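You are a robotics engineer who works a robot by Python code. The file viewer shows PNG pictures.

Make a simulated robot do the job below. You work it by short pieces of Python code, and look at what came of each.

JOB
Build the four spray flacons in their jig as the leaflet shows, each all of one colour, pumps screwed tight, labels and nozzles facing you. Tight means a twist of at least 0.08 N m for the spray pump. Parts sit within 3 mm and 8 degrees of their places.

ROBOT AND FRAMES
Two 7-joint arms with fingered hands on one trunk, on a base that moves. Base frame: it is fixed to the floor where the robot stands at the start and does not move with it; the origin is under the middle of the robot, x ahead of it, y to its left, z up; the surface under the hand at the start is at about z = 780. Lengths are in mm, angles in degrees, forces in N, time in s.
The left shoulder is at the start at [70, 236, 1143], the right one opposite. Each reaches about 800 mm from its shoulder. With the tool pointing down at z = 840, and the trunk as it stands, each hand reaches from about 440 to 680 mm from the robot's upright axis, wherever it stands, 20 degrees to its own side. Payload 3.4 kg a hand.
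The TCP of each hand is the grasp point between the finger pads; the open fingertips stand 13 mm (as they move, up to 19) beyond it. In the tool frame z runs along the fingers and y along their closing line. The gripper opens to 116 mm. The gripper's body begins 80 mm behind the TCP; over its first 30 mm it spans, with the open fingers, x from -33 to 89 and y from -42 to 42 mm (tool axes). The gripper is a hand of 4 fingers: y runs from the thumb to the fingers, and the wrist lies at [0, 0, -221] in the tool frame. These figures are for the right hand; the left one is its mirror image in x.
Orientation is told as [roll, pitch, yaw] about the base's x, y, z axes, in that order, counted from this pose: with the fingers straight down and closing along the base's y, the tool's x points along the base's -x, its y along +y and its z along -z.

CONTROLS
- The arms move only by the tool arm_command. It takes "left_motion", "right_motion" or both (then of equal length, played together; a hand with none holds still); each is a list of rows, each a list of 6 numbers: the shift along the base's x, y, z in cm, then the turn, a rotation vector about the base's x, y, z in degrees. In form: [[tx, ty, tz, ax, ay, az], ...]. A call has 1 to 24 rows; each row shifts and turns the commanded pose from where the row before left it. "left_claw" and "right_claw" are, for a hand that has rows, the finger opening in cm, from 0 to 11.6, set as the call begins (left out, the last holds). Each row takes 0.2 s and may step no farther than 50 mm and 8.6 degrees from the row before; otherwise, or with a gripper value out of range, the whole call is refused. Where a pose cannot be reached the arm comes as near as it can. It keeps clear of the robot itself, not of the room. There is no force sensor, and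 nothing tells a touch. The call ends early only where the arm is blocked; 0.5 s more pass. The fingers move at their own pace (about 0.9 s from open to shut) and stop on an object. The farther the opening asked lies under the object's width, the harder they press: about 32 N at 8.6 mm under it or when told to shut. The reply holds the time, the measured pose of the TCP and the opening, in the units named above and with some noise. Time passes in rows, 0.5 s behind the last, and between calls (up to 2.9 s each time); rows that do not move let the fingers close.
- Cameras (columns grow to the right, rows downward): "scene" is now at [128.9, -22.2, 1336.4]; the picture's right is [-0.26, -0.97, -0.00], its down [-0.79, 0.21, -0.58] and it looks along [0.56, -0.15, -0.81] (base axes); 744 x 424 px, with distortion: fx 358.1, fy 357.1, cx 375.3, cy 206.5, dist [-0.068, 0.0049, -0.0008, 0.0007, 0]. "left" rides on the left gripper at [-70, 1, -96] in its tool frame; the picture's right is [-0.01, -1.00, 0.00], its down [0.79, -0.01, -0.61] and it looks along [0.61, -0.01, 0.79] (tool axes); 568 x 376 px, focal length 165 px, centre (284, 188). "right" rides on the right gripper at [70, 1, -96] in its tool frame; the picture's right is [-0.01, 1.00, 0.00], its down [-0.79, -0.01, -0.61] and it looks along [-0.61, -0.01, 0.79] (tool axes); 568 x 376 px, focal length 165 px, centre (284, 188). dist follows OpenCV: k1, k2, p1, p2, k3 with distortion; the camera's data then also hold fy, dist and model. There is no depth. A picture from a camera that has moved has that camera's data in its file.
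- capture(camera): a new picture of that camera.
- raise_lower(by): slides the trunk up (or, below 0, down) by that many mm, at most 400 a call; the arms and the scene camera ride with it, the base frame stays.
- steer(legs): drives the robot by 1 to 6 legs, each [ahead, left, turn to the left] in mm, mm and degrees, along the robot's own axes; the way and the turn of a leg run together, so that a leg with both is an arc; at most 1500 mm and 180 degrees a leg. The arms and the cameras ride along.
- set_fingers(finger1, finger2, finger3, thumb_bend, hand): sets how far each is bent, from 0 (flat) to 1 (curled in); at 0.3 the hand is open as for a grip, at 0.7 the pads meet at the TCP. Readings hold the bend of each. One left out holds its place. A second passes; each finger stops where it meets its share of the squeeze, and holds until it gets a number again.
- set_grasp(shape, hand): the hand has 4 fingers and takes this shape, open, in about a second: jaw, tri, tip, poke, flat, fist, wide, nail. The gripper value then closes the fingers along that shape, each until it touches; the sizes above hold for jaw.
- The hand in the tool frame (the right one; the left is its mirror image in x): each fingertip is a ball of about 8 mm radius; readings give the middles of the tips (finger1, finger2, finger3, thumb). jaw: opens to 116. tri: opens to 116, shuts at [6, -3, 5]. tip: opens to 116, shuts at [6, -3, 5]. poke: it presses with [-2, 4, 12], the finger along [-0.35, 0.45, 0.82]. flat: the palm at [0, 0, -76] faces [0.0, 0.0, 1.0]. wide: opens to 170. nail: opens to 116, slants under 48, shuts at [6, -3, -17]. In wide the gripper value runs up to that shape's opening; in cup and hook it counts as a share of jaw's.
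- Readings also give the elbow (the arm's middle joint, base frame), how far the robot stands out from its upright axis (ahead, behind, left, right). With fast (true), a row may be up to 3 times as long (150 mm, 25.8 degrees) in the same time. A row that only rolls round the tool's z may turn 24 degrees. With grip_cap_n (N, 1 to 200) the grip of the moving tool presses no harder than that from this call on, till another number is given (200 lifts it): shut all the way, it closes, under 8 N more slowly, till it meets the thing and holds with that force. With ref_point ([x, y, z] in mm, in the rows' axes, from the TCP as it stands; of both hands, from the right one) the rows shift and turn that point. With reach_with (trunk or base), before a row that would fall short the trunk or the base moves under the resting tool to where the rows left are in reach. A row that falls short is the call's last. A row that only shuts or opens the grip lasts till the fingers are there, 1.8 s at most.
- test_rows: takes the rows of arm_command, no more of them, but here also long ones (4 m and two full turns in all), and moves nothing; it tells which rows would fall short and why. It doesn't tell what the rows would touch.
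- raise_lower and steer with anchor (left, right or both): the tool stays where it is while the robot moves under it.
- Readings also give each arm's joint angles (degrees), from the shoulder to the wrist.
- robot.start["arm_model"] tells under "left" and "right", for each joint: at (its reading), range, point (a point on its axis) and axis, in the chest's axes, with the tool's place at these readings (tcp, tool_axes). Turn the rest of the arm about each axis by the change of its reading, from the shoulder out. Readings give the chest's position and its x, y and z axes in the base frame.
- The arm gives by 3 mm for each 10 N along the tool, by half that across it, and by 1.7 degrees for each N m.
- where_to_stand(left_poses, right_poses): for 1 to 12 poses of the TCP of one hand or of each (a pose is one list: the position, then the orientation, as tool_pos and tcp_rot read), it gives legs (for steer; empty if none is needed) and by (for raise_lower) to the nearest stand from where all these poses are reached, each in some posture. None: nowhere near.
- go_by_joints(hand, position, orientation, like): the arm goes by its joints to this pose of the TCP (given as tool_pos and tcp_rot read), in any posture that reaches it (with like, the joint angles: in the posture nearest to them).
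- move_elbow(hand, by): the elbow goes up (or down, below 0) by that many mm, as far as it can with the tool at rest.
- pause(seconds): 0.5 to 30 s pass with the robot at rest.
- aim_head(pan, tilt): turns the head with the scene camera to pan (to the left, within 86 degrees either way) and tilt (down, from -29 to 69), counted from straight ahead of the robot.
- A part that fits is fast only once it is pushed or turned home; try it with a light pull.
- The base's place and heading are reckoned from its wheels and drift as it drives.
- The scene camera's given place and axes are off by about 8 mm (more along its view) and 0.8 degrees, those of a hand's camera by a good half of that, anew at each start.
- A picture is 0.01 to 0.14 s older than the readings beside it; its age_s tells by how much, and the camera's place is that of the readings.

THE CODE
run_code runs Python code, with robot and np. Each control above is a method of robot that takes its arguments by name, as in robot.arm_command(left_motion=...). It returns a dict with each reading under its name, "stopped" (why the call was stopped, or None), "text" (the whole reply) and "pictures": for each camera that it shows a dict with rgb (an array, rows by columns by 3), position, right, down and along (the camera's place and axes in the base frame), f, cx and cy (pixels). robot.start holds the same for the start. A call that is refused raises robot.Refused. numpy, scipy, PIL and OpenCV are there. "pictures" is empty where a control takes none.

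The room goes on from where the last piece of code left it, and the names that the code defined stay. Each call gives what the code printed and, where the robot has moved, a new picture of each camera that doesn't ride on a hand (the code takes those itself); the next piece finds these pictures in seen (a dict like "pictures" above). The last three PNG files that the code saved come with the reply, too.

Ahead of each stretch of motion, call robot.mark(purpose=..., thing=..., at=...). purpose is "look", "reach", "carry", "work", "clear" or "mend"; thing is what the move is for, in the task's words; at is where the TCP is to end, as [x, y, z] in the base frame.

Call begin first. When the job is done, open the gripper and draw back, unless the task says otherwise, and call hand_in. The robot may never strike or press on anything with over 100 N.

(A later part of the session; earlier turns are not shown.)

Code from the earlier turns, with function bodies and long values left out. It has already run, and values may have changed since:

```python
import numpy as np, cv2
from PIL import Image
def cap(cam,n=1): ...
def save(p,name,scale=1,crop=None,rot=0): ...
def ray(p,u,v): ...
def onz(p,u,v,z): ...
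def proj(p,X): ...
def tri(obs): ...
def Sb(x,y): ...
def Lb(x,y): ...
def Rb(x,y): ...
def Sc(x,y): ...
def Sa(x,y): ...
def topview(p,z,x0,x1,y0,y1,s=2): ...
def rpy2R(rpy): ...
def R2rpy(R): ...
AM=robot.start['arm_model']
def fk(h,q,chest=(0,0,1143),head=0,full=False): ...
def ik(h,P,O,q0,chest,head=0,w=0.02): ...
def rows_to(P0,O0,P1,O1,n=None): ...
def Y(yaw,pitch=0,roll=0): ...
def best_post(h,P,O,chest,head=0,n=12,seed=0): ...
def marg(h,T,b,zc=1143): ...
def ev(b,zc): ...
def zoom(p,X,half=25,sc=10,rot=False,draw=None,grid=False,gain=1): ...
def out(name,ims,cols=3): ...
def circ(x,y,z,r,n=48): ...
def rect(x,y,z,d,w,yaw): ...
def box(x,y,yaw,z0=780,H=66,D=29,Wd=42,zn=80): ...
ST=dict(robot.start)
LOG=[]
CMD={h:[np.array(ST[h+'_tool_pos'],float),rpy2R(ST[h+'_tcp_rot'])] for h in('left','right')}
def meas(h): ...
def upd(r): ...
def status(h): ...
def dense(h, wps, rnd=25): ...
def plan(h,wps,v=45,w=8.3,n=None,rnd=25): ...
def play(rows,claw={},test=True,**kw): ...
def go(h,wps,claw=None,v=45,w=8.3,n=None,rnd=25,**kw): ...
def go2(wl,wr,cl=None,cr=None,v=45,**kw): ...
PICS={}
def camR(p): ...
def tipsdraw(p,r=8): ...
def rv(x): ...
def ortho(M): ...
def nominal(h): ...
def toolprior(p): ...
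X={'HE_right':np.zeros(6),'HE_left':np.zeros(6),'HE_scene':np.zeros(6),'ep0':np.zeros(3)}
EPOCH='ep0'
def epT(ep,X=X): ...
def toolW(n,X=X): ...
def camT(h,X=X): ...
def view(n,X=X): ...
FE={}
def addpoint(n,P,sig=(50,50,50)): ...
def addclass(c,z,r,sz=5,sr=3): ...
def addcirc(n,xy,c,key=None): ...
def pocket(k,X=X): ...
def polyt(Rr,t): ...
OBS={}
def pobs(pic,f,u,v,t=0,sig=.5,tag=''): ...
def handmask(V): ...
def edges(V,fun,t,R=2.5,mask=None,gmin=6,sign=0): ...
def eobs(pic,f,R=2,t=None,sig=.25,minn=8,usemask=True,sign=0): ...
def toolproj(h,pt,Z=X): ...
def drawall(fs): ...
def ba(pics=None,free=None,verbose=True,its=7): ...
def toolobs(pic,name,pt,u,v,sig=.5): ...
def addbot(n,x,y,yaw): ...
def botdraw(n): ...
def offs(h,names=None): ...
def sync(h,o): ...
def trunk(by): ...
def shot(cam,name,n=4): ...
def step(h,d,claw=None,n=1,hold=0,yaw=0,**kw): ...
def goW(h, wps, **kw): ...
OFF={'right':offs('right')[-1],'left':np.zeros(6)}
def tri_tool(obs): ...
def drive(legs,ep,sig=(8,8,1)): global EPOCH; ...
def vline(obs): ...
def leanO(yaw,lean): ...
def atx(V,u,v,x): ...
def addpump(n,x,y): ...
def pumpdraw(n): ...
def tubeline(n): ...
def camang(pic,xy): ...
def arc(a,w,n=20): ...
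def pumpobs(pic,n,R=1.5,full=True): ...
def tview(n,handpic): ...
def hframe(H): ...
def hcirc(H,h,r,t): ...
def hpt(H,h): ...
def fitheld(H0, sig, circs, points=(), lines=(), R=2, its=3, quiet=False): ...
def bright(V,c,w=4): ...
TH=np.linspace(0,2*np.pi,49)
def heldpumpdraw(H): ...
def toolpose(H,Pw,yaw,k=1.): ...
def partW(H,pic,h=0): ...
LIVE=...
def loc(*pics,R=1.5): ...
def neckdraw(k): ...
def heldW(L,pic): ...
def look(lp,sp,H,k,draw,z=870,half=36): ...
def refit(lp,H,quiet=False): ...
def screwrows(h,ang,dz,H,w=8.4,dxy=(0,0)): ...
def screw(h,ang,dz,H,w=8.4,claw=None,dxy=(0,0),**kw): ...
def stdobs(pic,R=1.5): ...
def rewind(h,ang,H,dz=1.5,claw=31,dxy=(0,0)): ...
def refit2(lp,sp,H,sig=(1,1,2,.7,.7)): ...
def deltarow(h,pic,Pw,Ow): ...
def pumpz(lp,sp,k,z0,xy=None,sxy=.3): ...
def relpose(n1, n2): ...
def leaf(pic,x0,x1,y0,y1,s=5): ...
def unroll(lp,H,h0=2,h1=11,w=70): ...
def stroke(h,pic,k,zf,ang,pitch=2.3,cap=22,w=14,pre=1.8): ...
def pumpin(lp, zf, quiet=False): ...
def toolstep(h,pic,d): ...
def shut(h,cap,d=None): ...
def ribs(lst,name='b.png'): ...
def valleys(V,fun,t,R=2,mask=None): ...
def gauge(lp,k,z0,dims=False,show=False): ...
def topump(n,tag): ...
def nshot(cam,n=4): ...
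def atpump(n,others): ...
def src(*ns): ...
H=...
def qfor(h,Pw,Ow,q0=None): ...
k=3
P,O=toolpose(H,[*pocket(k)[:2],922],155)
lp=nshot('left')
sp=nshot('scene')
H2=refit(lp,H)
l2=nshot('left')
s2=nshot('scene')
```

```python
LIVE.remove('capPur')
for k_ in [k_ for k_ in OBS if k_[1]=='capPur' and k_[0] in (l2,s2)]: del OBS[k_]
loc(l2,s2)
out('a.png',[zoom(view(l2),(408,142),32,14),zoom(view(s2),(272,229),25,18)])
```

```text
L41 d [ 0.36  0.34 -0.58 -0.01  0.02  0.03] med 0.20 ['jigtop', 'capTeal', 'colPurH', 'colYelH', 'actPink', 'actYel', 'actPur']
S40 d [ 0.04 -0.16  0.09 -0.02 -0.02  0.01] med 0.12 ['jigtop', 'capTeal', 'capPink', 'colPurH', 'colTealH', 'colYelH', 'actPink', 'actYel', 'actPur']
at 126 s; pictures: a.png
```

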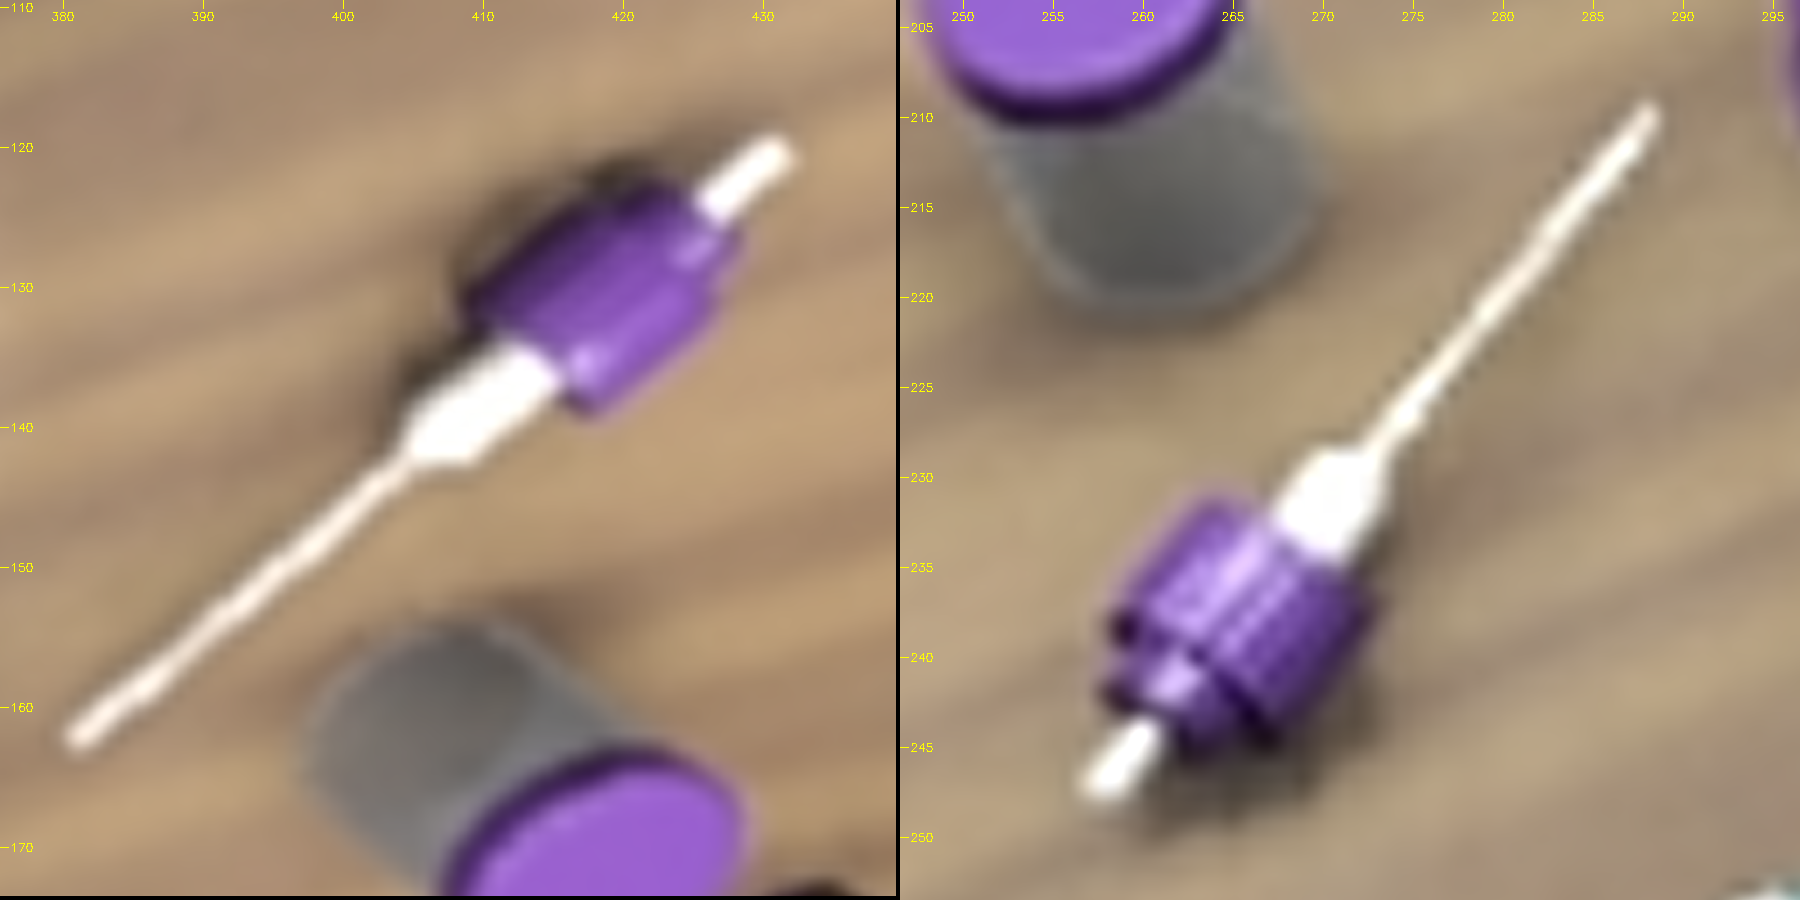

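```python
A,eA=tri([(view(l2),431.1,120.3),(view(s2),257.6,247.1)]);B,eB=tri([(view(l2),380.9,162.3),(view(s2),288.2,209.6)])
C_,eC=tri([(view(l2),406.3,141.7),(view(s2),272.4,229.1)])
print(A,eA,B,eB,C_,eC,np.linalg.norm(A-B),np.linalg.norm(A-C_))
up=(A-B)/np.linalg.norm(A-B);print(up,np.degrees(np.arctan2(up[1],up[0])),'foot',A-25.4*up)
X['capPur2']=X['capPur'].copy()
addcirc('capPurN',X['capPur']+[1.3,0],FE['capPur'][0][1])
for p in(l2,s2): eobs(p,'capPurN',1.5)
ba(pics=[l2,s2],free=['capPurN'],verbose=['capPurN']);print(X['capPur'])
print(AM['left']['range'],AM['right']['range'])
```

```text
[ 442.41 -257.33  792.53] [np.float64(0.1915423897657855), np.float64(0.19154238976567664)] [ 484.16 -324.58  791.4 ] [np.float64(0.45916021302578186), np.float64(0.4591602130256548)] [ 461.02 -288.62  793.45] [np.float64(0.024561196560452494), np.float64(0.024561196560617553)] 79.16528970061952 36.41441678813194
[-0.53  0.85  0.01] 121.83359500412189 foot [ 455.8  -278.91  792.17]
capPurN [ 505.19 -283.91] +- [0.25 0.22]
L41 med 0.19 [ 0.35  0.34 -0.56 -0.01  0.01  0.03] []
S40 med 0.11 [ 0.07 -0.15  0.07 -0.02 -0.02  0.01] []
[ 503.33 -283.3 ]
[[-66.0, 170.0], [-23.0, 147.0], [-147.0, 147.0], [2.0, 144.0], [-164.0, 164.0], [-115.0, 115.0], [-172.0, 172.0]] [[-66.0, 170.0], [-23.0, 147.0], [-147.0, 147.0], [2.0, 144.0], [-164.0, 164.0], [-115.0, 115.0], [-172.0, 172.0]]
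at 126 s; pictures: none, as the robot has not moved
```

```python
X['capPur_old']=X['capPur'].copy()
def frame(z,x):
    z=np.array(z,float)/np.linalg.norm(z);x=np.array(x,float);x=x-z*(x@z);x/=np.linalg.norm(x);return np.stack([x,np.cross(z,x),z],1)
Z_=np.array([0,0,1.]);upv=np.array([up[0],up[1],0]);upv/=np.linalg.norm(upv);foot=A-25.4*up;sk=foot+6.5*upv;sk[2]=790.3
def az(a): return np.array([np.cos(np.radians(a)),np.sin(np.radians(a)),0])
print(sk,X['jig'],ST['right_elbow'],ST['right_joint angles'])
# A: straight down, camera on the stem side, far pair pinches
OA=frame(-Z_,-upv);PA=sk-OA@[19,0,4.3];qA,eA=qfor('left',PA,OA);print('A grasp',PA,R2rpy(OA),qA,eA)
t_,R_=epT(EPOCH)
def wts(P,O):
    r=robot.where_to_stand(left_poses=[[float(x) for x in np.r_[R_.T@(P-t_),R2rpy(R_.T@O)]]]);return r.get('legs'),r.get('by')
for u in (190,180,170):
    for z in (929,868):
        O=frame(-az(u),-Z_);P=np.r_[pocket(3)[:2],z]-O@[19,0,4.3]
        for q0 in ([90,10,-90,90,-80,60,0],[60,10,-70,90,0,90,-90],[60,10,-70,90,-160,90,90],[60,10,-70,90,0,-90,90]):
            q,e=qfor('left',P,O,q0)
            if e<1: print('A ins',u,z,q.round(),fk('left',q,np.array(ST['chest position']),ST['robot x, y, heading'][2],True)[2][3].round())
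        print(wts(P,O))
th=np.radians(35)
OB=frame(-upv*np.sin(th)-Z_*np.cos(th),-upv);PB=sk-OB@[-19,0,4.3];print('B grasp',PB,R2rpy(OB),qfor('left',PB,OB))
for z in (929,870):
    O=frame(-az(180)*np.cos(th)-Z_*np.sin(th),-Z_);P=np.r_[pocket(3)[:2],z]-O@[-19,0,4.3]
    print('B ins',qfor('left',P,O,[90,10,-90,90,-80,60,0]),wts(P,O))
```

```text
[ 452.37 -273.39  790.3 ] [ 352.03 -332.83  811.      0.46   60.36  288.48   71.87   29.36   41.1 ] [-39.2, -732.9, 1107.7] [10.9, 94.1, 8.3, 128.7, -75.0, 102.3, 70.1]
A grasp [ 442.35 -257.25  794.6 ] [  0.     0.   121.83] [  97.69   27.99 -110.29  102.49  -86.66   72.43  119.52] 0.008548076551362032
code96:18: UserWarning: Gimbal lock detected. Setting third angle to zero since it is not possible to uniquely determine all angles.
  print(wts(P,O))
([[-150.0, -75.0, 0.0]], -100.0)
([[-150.0, -75.0, 0.0], [0.0, 0.0, -15.0]], 0.0)
([[-150.0, -75.0, 0.0]], 0.0)
A ins 180 868 [ 12. -21. -78.  81.  97.  96. -14.] [ 154. -142.  843.]
A ins 180 868 [  28.  -19.  -89.   81.  -65. -109.  170.] [ 212. -150.  862.]
([[0.0, 0.0, -30.0]], 0.0)
A ins 170 929 [  1. -19. -72.  99.  91.  77. -28.] [ 111. -122.  832.]
A ins 170 929 [  42.  -14.  -93.   99.  -51. -112.  164.] [ 275. -140.  890.]
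([[-75.0, 0.0, 0.0]], 0.0)
A ins 170 868 [ -2. -16. -71.  92.  87.  75. -17.] [ 105. -105.  826.]
A ins 170 868 [  33.  -11.  -93.   92.  -59. -105.  170.] [ 245. -121.  860.]
([], -300.0)
B grasp [ 459.28 -284.52  804.72] [  0.    35.   121.83] (array([  93.91,   45.46, -112.86,  122.84, -126.21,   45.39,  139.89]), np.float64(0.01702948737113356))
B ins (array([  96.02,  -21.  ,  -98.96,   95.54, -128.26,  113.  ,   35.36]), np.float64(8.112522987270658)) ([], 0.0)
B ins (array([  83.3 ,  -21.  , -103.81,   92.81, -140.16,  113.  ,   34.64]), np.float64(8.694165559650623)) ([], 0.0)
at 126 s; pictures: scene
```

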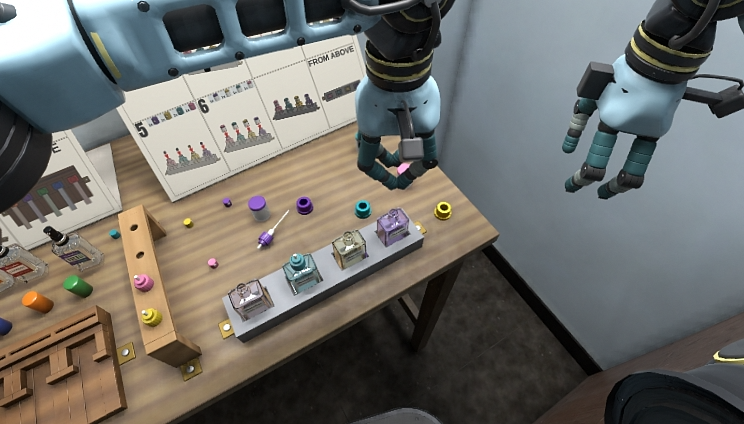

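```python
def boxT(x0,x1,y0,y1,z0,z1):
    c=np.array([[x,y,z] for z in(z0,z1) for x,y in((x0,y0),(x1,y0),(x1,y1),(x0,y1),(x0,y0))],float)
    return [c[:5],c[5:]]+[c[[i,i+5]] for i in range(4)]
r1=nshot('right');loc(r1)
def cambox(h,w=15,hh=10,d=18):
    t,R=camT(h,X);return [b@R.T+t for b in boxT(-w,w,-hh,hh,-d,0)]
L=heldW(cambox('left'),l2);Rr=heldW(cambox('right'),r1)
out('a.png',[zoom(view(s2),(400,120),80,6,draw=L),zoom(view(s2),(660,100),80,6,draw=Rr)])
save(PICS[r1],'b.png',3)
```

```text
R20 d [-0.06 -0.13 -0.12 -0.02  0.02 -0.01] med 0.16 ['jigtop', 'capPink']
at 126 s; pictures: a.png, b.png
```

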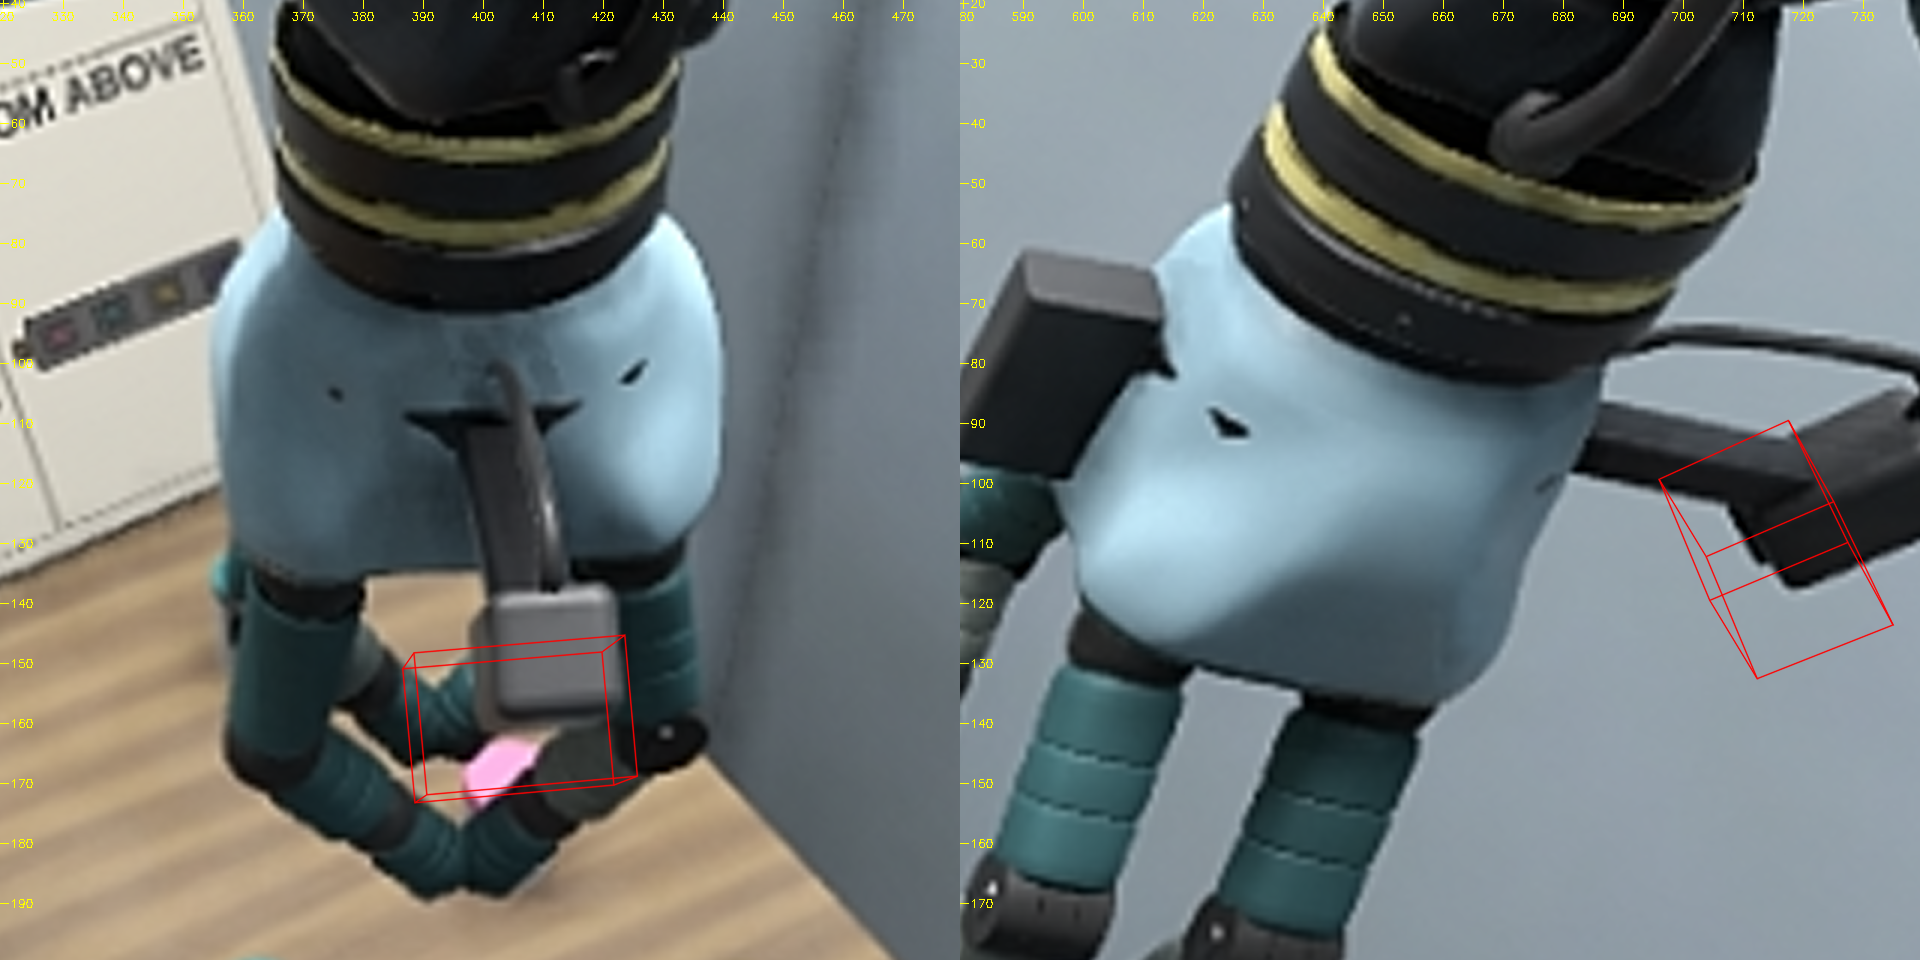

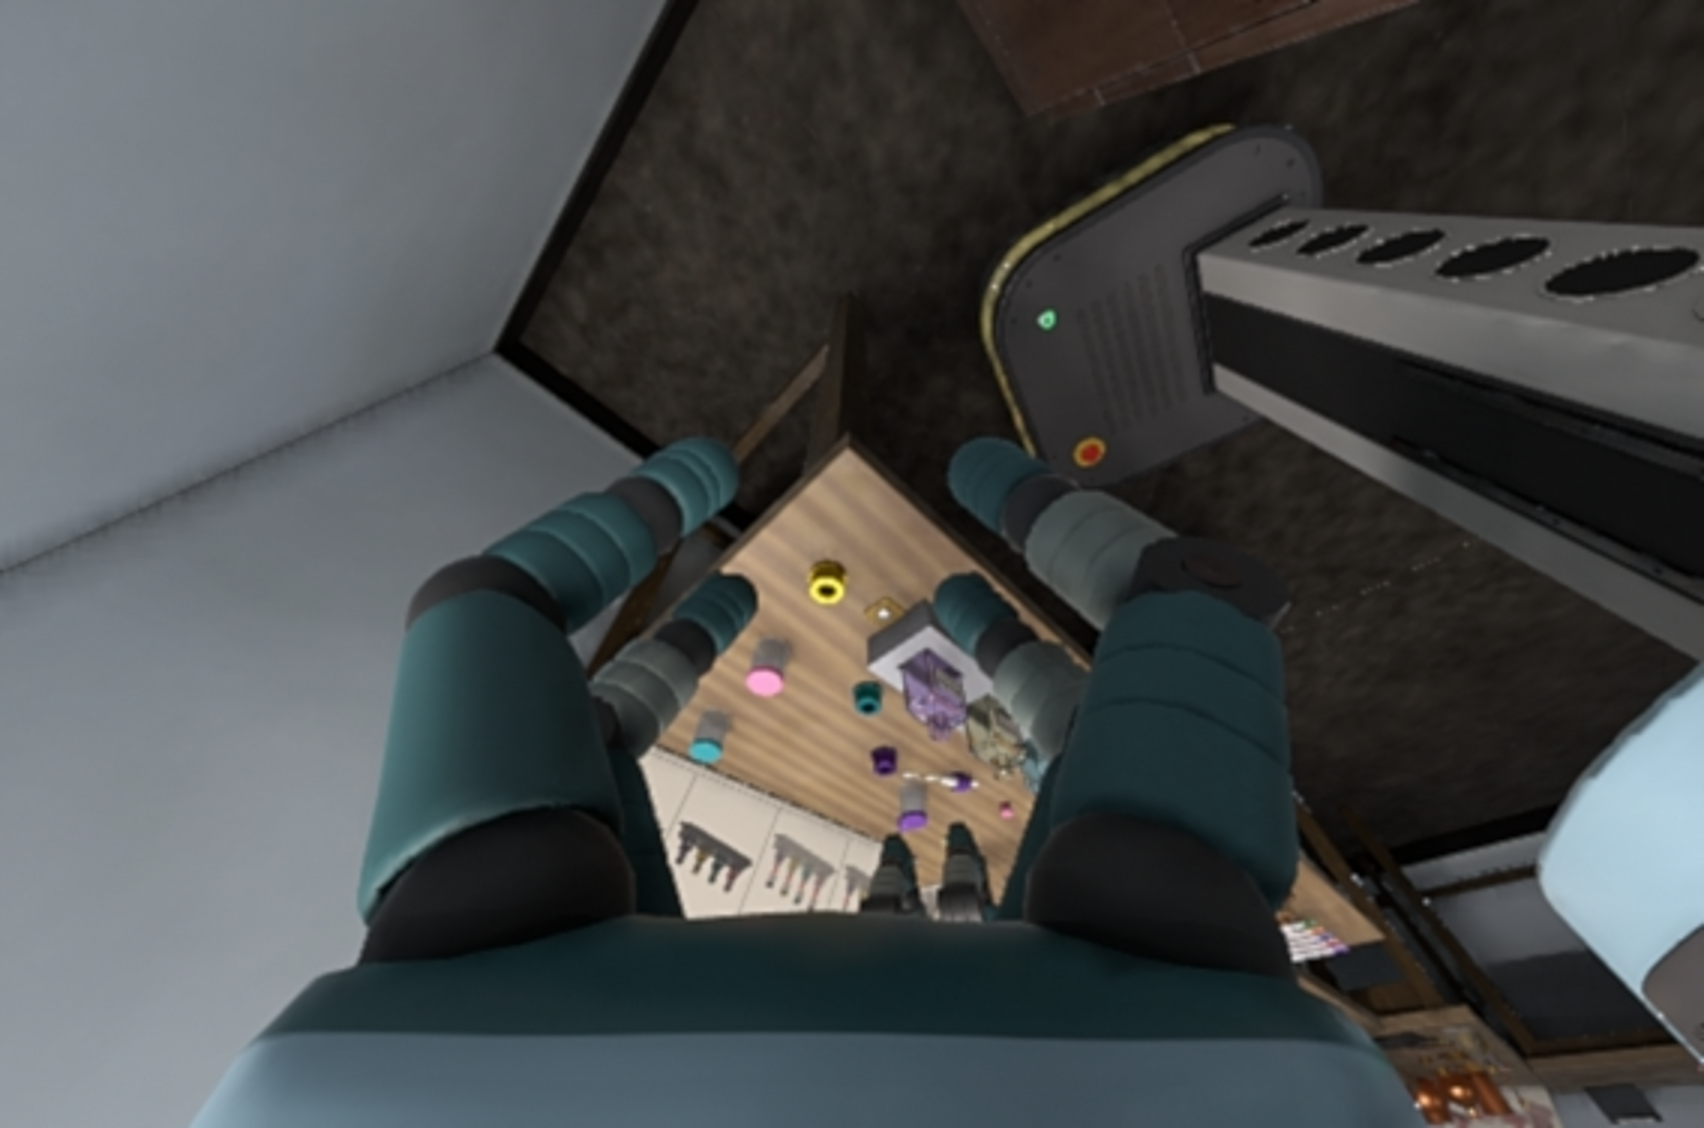

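```python
th=np.radians(42);PIN=np.array([-19,0,4.3])
OB=frame(-upv*np.sin(th)-Z_*np.cos(th),-upv);PB=sk-OB@PIN;print('B grasp',PB,R2rpy(OB),qfor('left',PB,OB))
for u in(170,165,160):
  for z in (929,870):
    O=frame(-az(u)*np.cos(th)-Z_*np.sin(th),-Z_);P=np.r_[pocket(3)[:2],z]-O@PIN
    print('B ins',u,z,qfor('left',P,O,[90,10,-90,90,-80,60,0]),wts(P,O))
def rowsW(h,wps,**kw):
    t,R=epT(EPOCH);o=OFF[h]
    return plan(h,[(R.T@(np.array(P,float)-t)-o[:3],None if O is None else rv(-o[3:])@R.T@O) for P,O in wps],**kw)
def testW(h,wps,v=120,w=30):
    rows=rowsW(h,wps,v=v,w=w);print(len(rows));print(robot.test_rows(**{h+'_motion':rows[:24]})['text'])
OI=frame(-az(165)*np.cos(th)-Z_*np.sin(th),-Z_);PI_=np.r_[pocket(3)[:2],929]-OI@PIN
zm=OB[:,2]+OI[:,2]
for sg in(1,-1):
    OM=frame(zm,sg*np.cross(Z_,zm));print(sg,qfor('left',[430,-380,930],OM,[93,25,-105,105,-125,80,80]))
```

```text
B grasp [ 458.3  -282.94  806.21] [  0.    42.   121.83] (array([  87.79,   50.53, -110.29,  126.32, -139.06,   42.44,  144.37]), np.float64(0.020168901398267377))
B ins 170 929 (array([ 116.61,  -18.23, -104.09,  102.28, -109.08,   90.69,   36.65]), np.float64(0.00798928068322906)) ([], 0.0)
B ins 170 870 (array([ 107.2 ,  -21.  , -110.34,  100.47, -117.14,   90.66,   40.42]), np.float64(0.009465466151313863)) ([], 0.0)
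B ins 165 929 (array([ 115.76,  -15.11, -103.85,  106.34, -112.61,   88.9 ,   34.16]), np.float64(0.00834255088563975)) ([], 0.0)
B ins 165 870 (array([ 108.02,  -18.42, -110.79,  104.53, -119.86,   87.86,   38.63]), np.float64(0.00958571342990782)) ([], 0.0)
B ins 160 929 (array([ 114.7 ,  -11.86, -103.67,  110.12, -116.19,   87.01,   31.28]), np.float64(0.00873141553380865)) ([], 0.0)
B ins 160 870 (array([ 107.01,  -15.1 , -110.69,  108.29, -124.01,   86.25,   35.74]), np.float64(0.010098286586344022)) ([], 0.0)
1 (array([  16.08,   -9.27,  -16.97,  125.57, -162.  ,   98.74,  170.  ]), np.float64(132.48465583310494))
-1 (array([  98.1 ,   20.82,  -94.67,  120.28, -127.15,   78.25,   85.08]), np.float64(0.0018570488231562825))
at 126 s; pictures: scene
```

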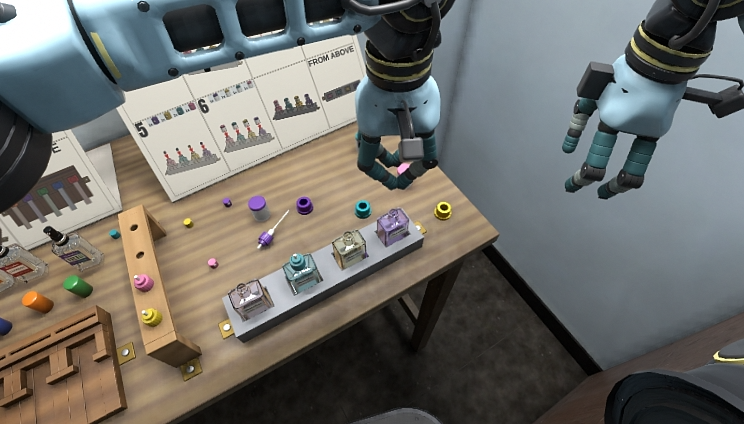

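```python
wps=[([440,-320,925],OB),(PB+[0,0,95],None),(PB+[0,0,24],None)]
testW('left',wps)
robot.mark(purpose='mend',thing='purple spray pump that fell on the table',at=[float(x) for x in PB])
r=robot.set_fingers(finger1=.57,finger2=.69,finger3=.69,thumb_bend=.57,hand='left');upd(r);print(ST['left_fingertips'],ST['left_bend'])
OFF['left']=np.array([1.2,-.3,.2,0.1,.3,-.2])
goW('left',wps,v=40);print(ST['left_fingertips'],ST['left_bend'])
lp=nshot('left');sp=nshot('scene');loc(lp,sp)
save(PICS[lp],'b.png',3)
```

```text
4
every row is in reach
left fingertips at the last pose, as now bent (base frame): [[447.0, -277.0, 814.0], [464.0, -300.0, 839.0], [470.0, -296.0, 839.0], [456.0, -271.0, 816.0]]
[[-18.8, 21.7, 3.1], [19.6, 10.7, 4.6], [18.7, -9.8, 5.1], [-19.2, -27.9, 5.1]] [0.61, 0.69, 0.69, 0.56]
left pos [ 457.6 -282.   829.2] rot [ -0.3  41.9 122.1] w 40.9 | meas-cmd [ 0.39  0.88 -0.81] [0.3, 0.16, 0.05] 
   q [  96.1   50.9 -114.   129.1 -135.2   42.8  146.4] elbow [ 366.3  132.8 1089.8] chest [   3.3 -217.3 1080.9] t 129.6
[[-19.2, 27.2, 4.1], [19.6, 10.7, 4.6], [18.7, -9.8, 5.1], [-19.2, -27.9, 5.1]] [0.56, 0.69, 0.69, 0.56]
L42 d [-0.16  0.11 -0.39  0.09 -0.02 -0.03]  []
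S41 d [-0.   -0.32  0.15 -0.   -0.05 -0.01] med 0.13 ['jigtop', 'capTeal', 'capPink', 'colPurH', 'colTealH', 'colYelH', 'actPink', 'actYel', 'actPur']
at 130 s; pictures: scene, b.png
```

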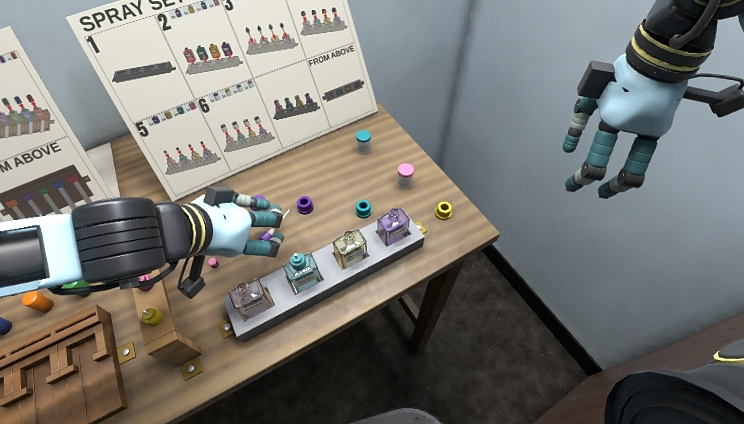

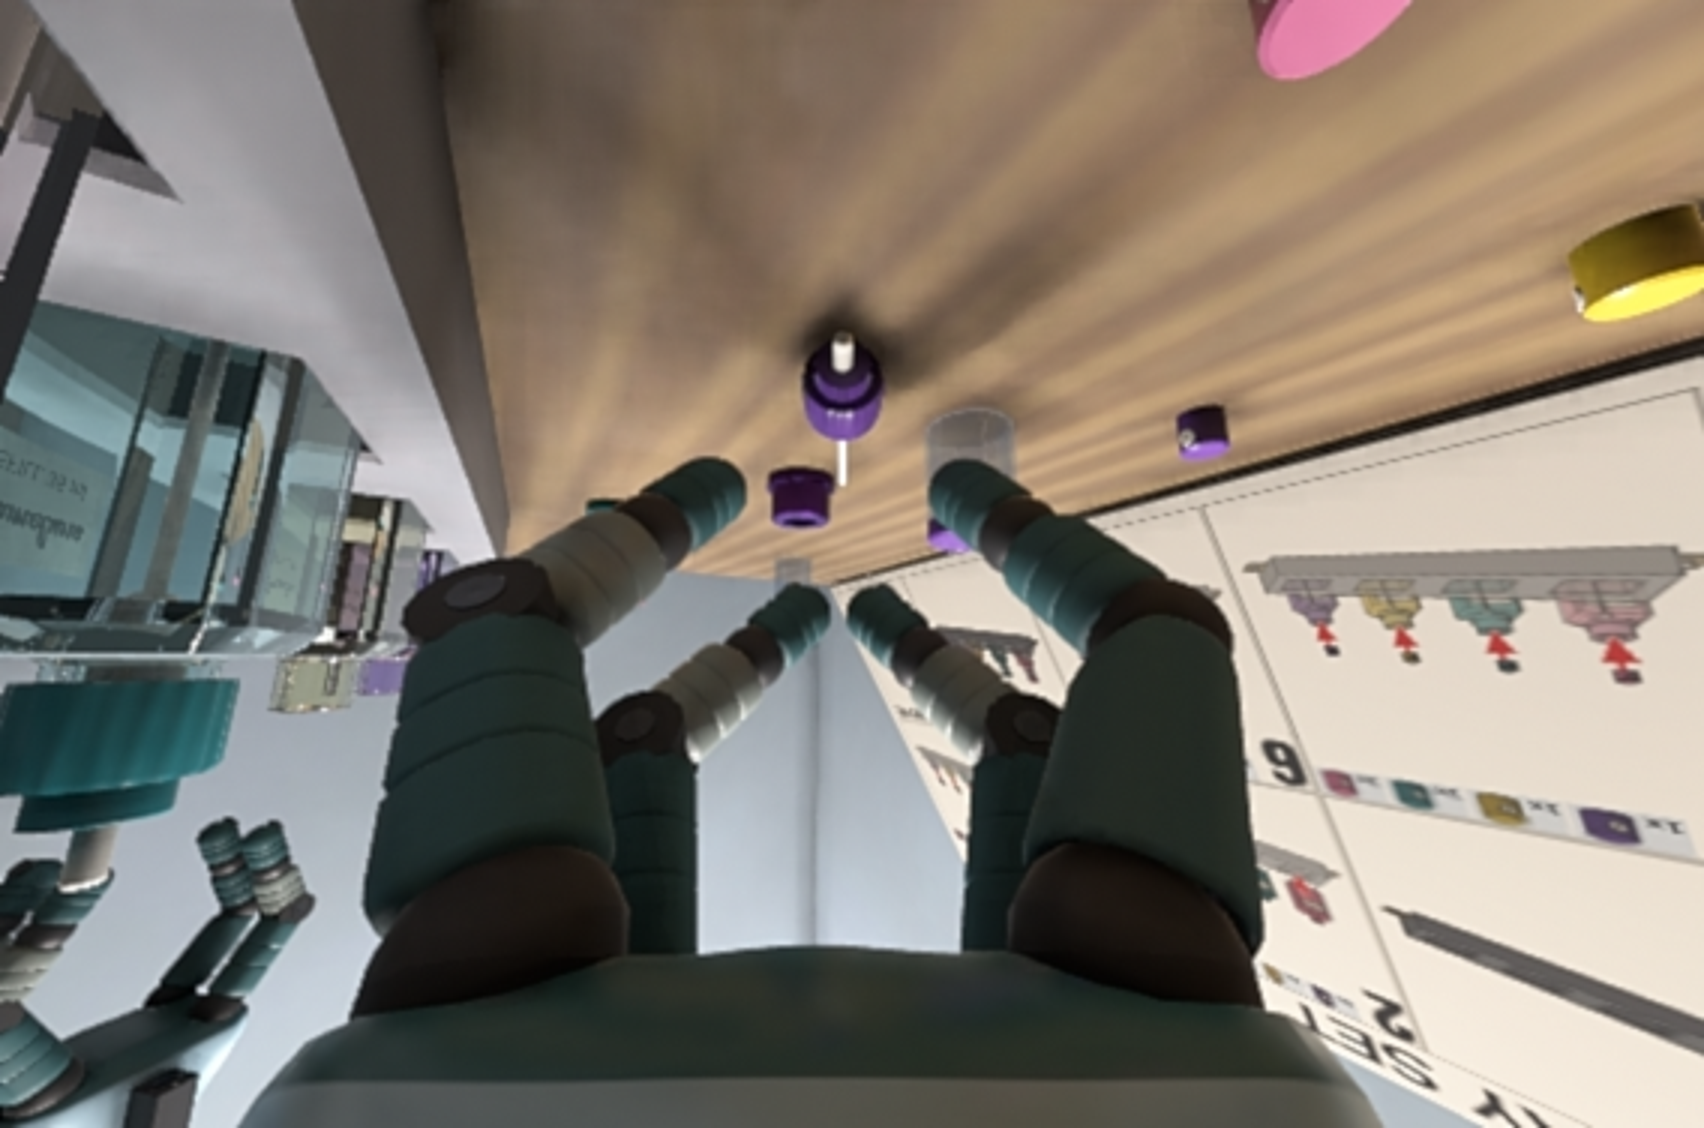

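```python
def gview(n,P,O):
    V=view(n);q=dict(V);q['position']=O.T@(V['position']-P)
    for k in('right','down','along'): q[k]=O.T@V[k]
    q.pop('tool',None);return q
F0=np.r_[foot[:2],790.3];OF=frame(-upv,Z_)
dr=lambda H:[(l[0]@OF.T+F0,l[1]) if isinstance(l,tuple) else l@OF.T+F0 for l in heldpumpdraw(H)]
out('a.png',[zoom(view(lp),(280,138),30,16,draw=dr(np.zeros(5)),gain=1.4),zoom(view(lp),(280,138),30,16,gain=1.8)])
print(toolW(lp),offs('left',[lp]))
```

```text
(array([ 456.74, -282.67,  828.99]), array([[ 0.39, -0.85,  0.36],
       [-0.63, -0.53, -0.56],
       [ 0.67, -0.01, -0.75]])) [[-0.37 -0.03 -1.02  0.42  0.15  0.04]]
at 130 s; pictures: a.png
```

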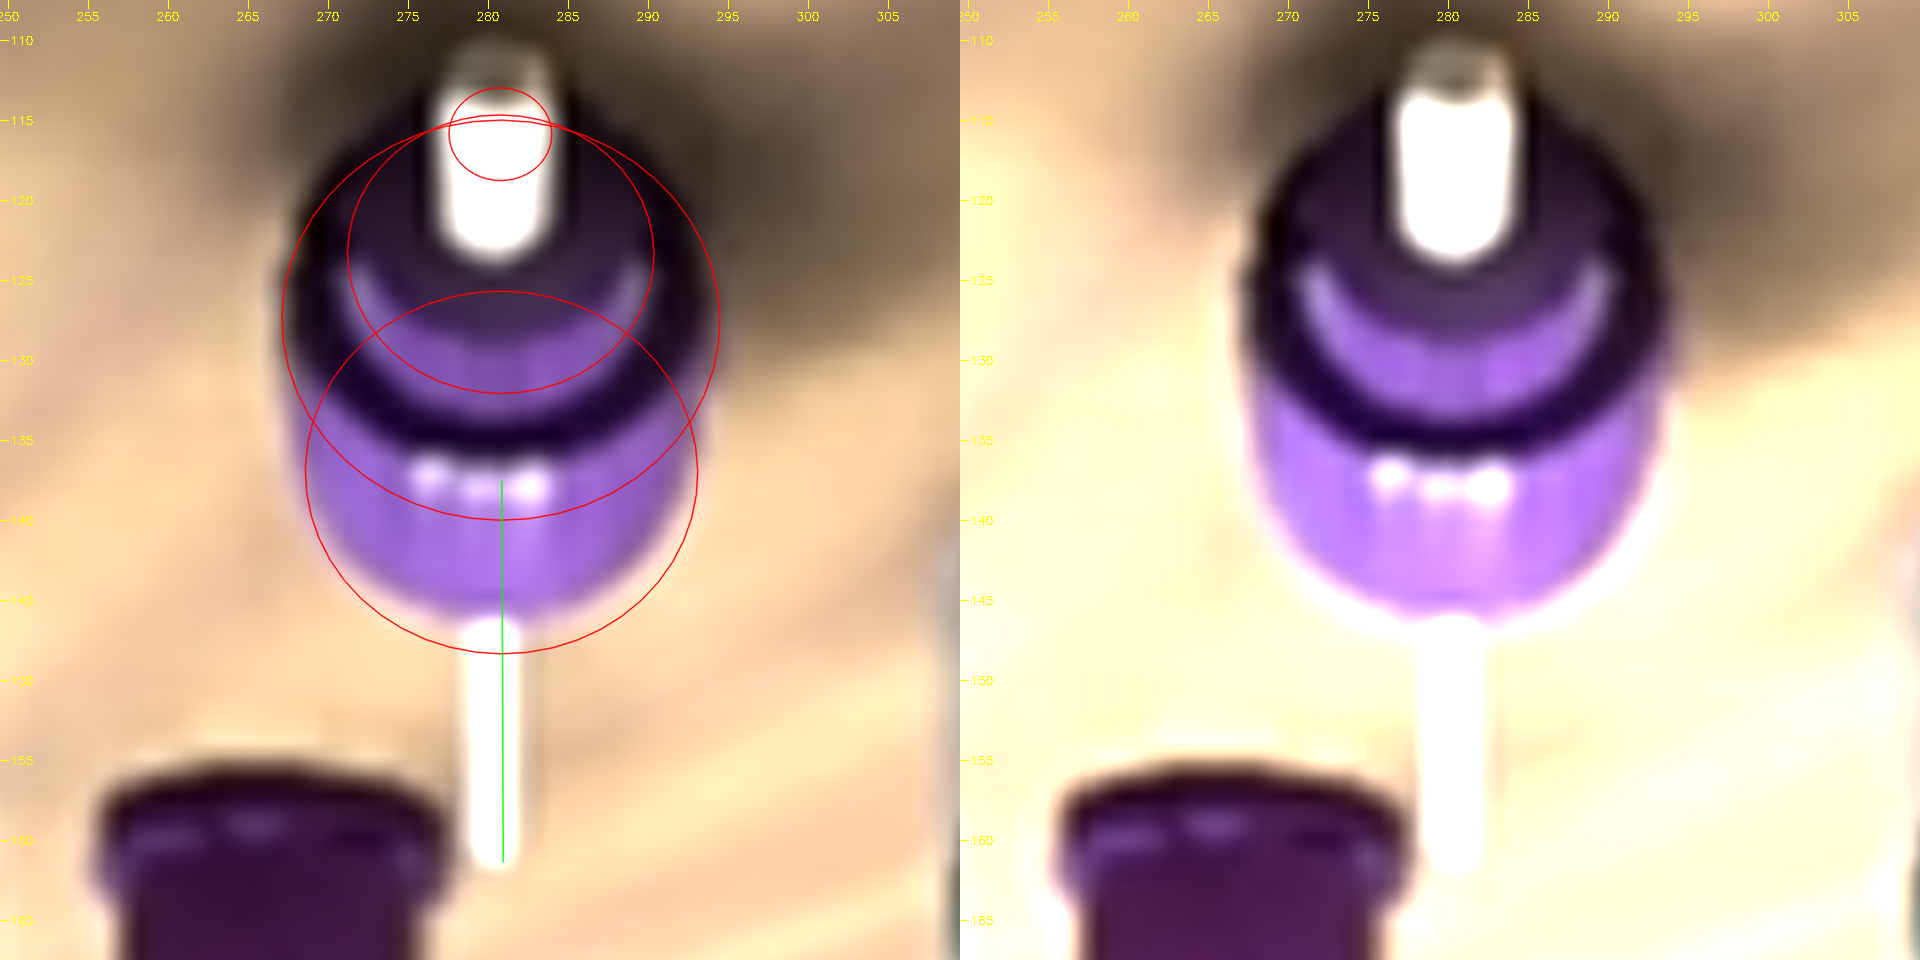

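```python
V=view(lp)
im=zoom(V,(284,188),284,3,draw=drawall(['jigtop','actPur','actYel','actPink','colPurH','colTealH','capPurN'])+[circ(*pocket(1)[:2],855.3,9.1),circ(*pocket(1)[:2],868.3,9.1),circ(*pocket(1)[:2],880.7,1.9),circ(*pocket(2)[:2],862,6.8),circ(*pocket(3)[:2],862,6.8),circ(*X['capPurN'],781,13.5)],gain=1.2)
Image.fromarray(im[270:1200]).save('a.png')
```

```text
at 130 s; pictures: a.png
```

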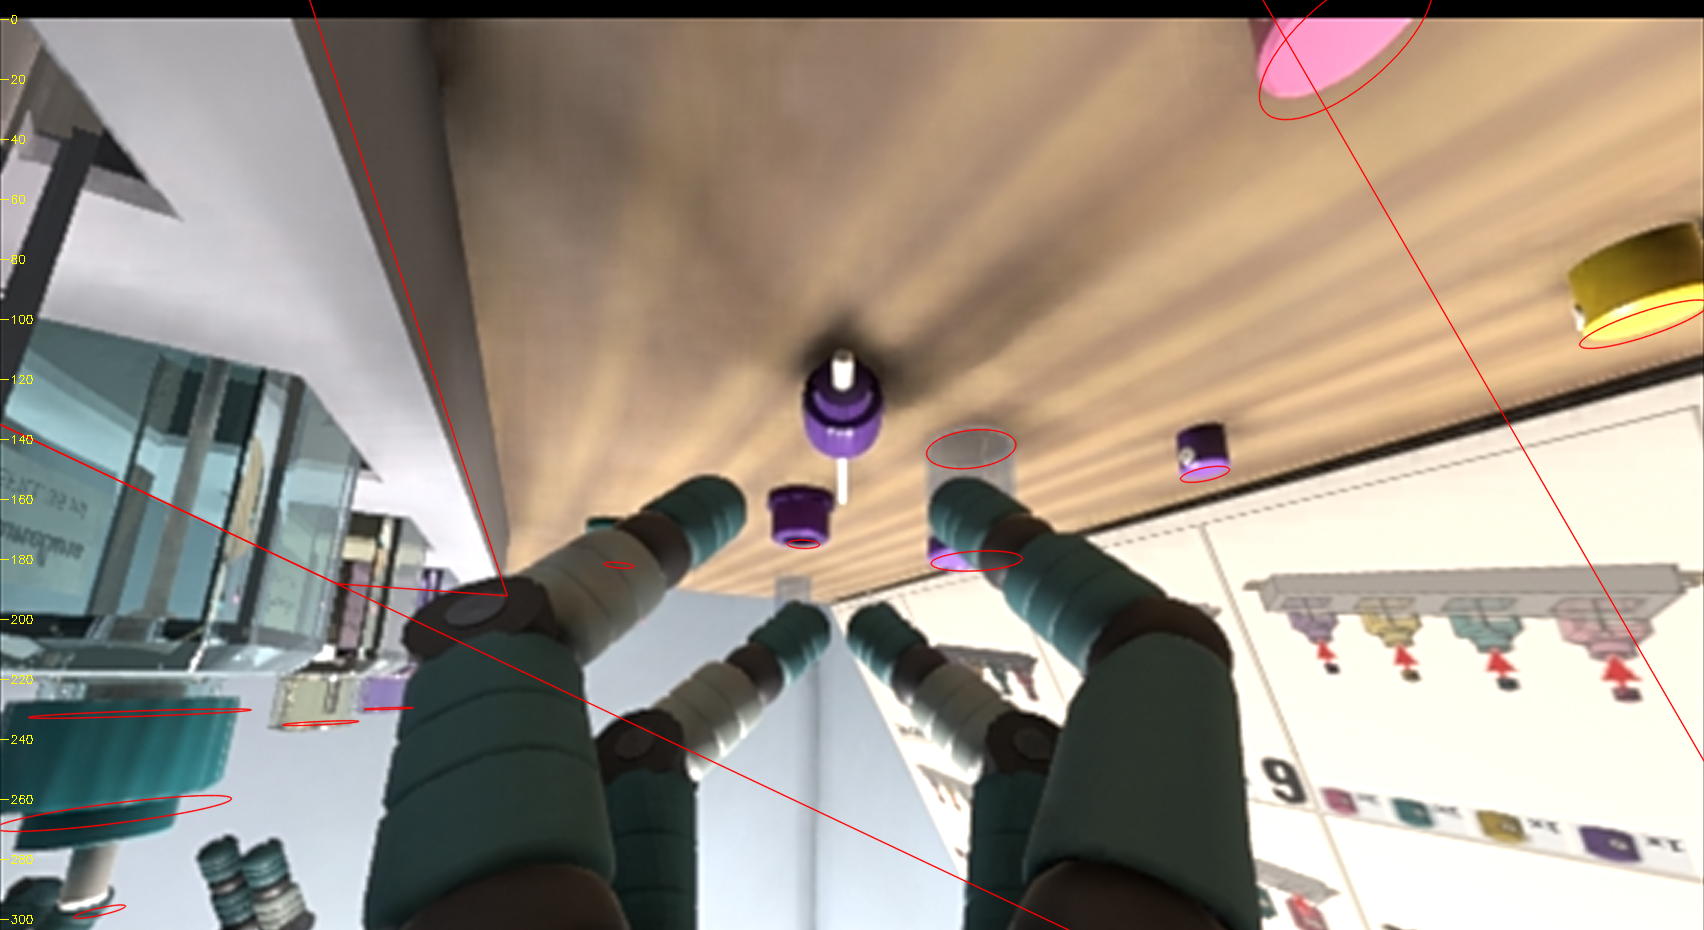

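```python
X['d_'+lp][:3]+=[.6,-.5,1.3]
for R in(3,1.5):
    for f in ['actPur','actYel','actPink','colPurH']: eobs(lp,f,R,minn=6,usemask=False)
    j=X['jig']
    tt=np.linspace(0,4,400,endpoint=False);W=FE['jigtop'][1](X,tt);ok=(W[:,0]>378)&(W[:,1]<-205)&(W[:,1]>-400);eobs(lp,'jigtop',R,t=tt[ok][::2],minn=5,usemask=False)
    Rr=ba(pics=[lp],free=[],verbose=False);print(X['d_'+lp],{k[1]:round(float(np.median(abs(v))),2) for k,v in Rr.items()})
VL,VL2,VS2=gview(lp,F0,OF),gview(l2,F0,OF),gview(s2,F0,OF)
Hl=fitheld(np.array([-.5,0,0,0,0.]),np.array([3,3,3,3,3]),[(VL,0,9.1,arc(0,70)),(VL,13,9.1,arc(0,60)),(VL,17.7,6.1,arc(0,60))],[(VL2,25.4,431.1,120.3,.6),(VS2,25.4,257.6,247.1,.6),(VL2,-53,381.2,162.1,.6),(VS2,-53,288,209.9,.6),(VL,-53,280.2,160.5,.5)],R=2.5)
out('a.png',[zoom(view(lp),(280,138),30,14,draw=dr(Hl),gain=1.4),zoom(view(lp),(380,100),210,2,draw=drawall(['actPur','actYel','actPink','colPurH','capPurN']),gain=1.2)])
skW=F0+OF@hpt(Hl,7);print(skW,F0+OF@hpt(Hl,-53))
P,O=toolW(lp);print('pinch now',P+O@PIN,'need',skW-(P+O@PIN),offs('left',[lp]))
```

```text
[ 1.48 -0.52  0.49  0.05 -0.06 -0.01] {'jigtop': 0.06, 'actPur': 0.66, 'actYel': 0.75, 'actPink': 0.24, 'colPurH': 0.2}
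[ 1.51 -0.49  0.51  0.04 -0.03  0.01] {'jigtop': 0.08, 'actPur': 0.6, 'actYel': 0.65, 'actPink': 0.19, 'colPurH': 0.18}
held [-0.1  -0.72 -0.03 -1.14 -0.52] +- [0.25 0.11 0.5  0.43 0.35] med 0.37
[ 452.76 -272.53  790.06] [ 483.94 -323.78  791.26]
pinch now [ 452.48 -273.67  814.02] need [  0.28   1.14 -23.95] [[ 1.31 -0.63 -0.11  0.38  0.15  0.07]]
at 130 s; pictures: a.png
```

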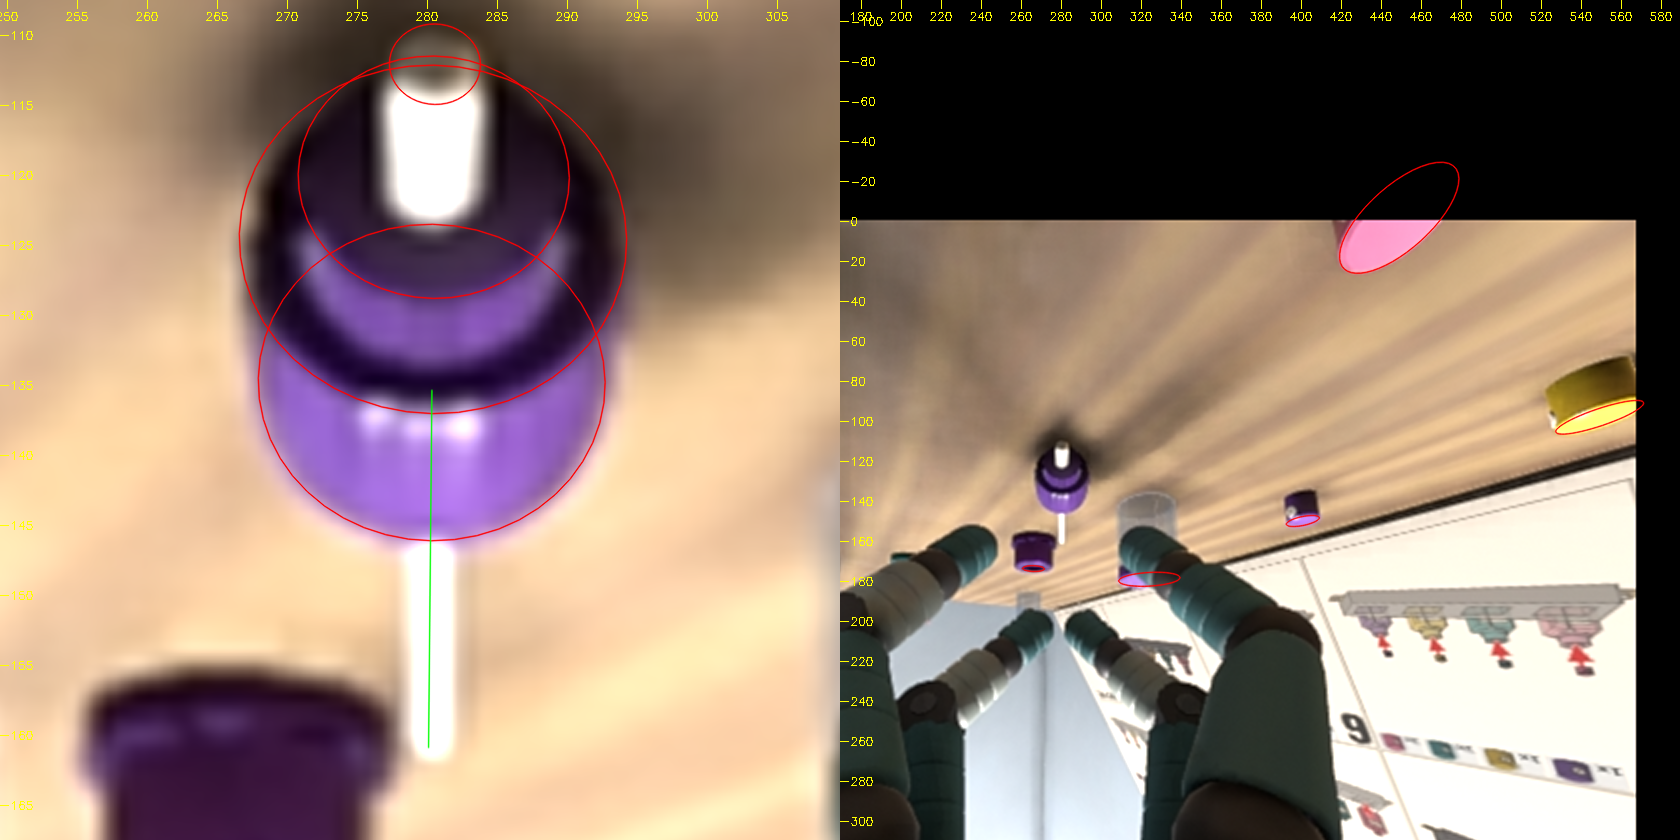

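```python
t_,R_=epT(EPOCH)
d=R_.T@(skW-(P+O@PIN))+[0,0,-.3]
go('left',[(CMD['left'][0]+d,None)],v=12)
lp=nshot('left')
def locgraze(lp,d0=None):
    stdobs(lp);ba(pics=[lp],free=[],verbose=False) if any(k[0]==lp for k in OBS) else None
    for R in(3,1.5):
        for f in ['actPur','actYel','actPink','colPurH']: eobs(lp,f,R,minn=6,usemask=False)
        tt=np.linspace(0,4,400,endpoint=False);W=FE['jigtop'][1](X,tt);ok=(W[:,0]>378)&(W[:,1]<-205)&(W[:,1]>-400);eobs(lp,'jigtop',R,t=tt[ok][::2],minn=5,usemask=False)
        Rr=ba(pics=[lp],free=[],verbose=False);print(X['d_'+lp],{k[1]:round(float(np.median(abs(v))),2) for k,v in Rr.items()})
def tipsdraw(lp):
    P,O=toolW(lp);V=view(lp);L=[]
    for t in PICS[lp]['tips']:
        c=P+O@t;L.append((c+8*(np.outer(np.cos(TH),V['right'])+np.outer(np.sin(TH),V['down'])),(0,255,255)))
    return L+[(np.array([P+O@[-19,-25,4.3],P+O@[-19,25,4.3]]),(255,255,0))]
VT=tview(lp,lp);P,O=toolW(lp)
out('a.png',[zoom(view(lp),(280,160),55,14,draw=dr(Hl)+tipsdraw(lp),gain=1.4)])
print(offs('left',[lp]),PICS[lp]['tips'])
```

```text
left pos [ 459.  -283.1  805.9] rot [ -0.3  41.8 122.1] w 40.6 | meas-cmd [ 1.52 -1.36  0.14] [0.39, 0.22, 0.05] 
   q [  91.6   50.  -114.   127.  -140.2   41.8  147.8] elbow [ 368.7  127.2 1075.7] chest [   3.2 -217.4 1080.9] t 130.8
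[[ 1.85 -2.09  0.1   0.42  0.16  0.13]] [[-19.2  27.2   4.1]
 [ 19.6  10.7   4.6]
 [ 18.7  -9.8   5.1]
 [-19.2 -27.9   5.1]]
at 131 s; pictures: scene, a.png
```

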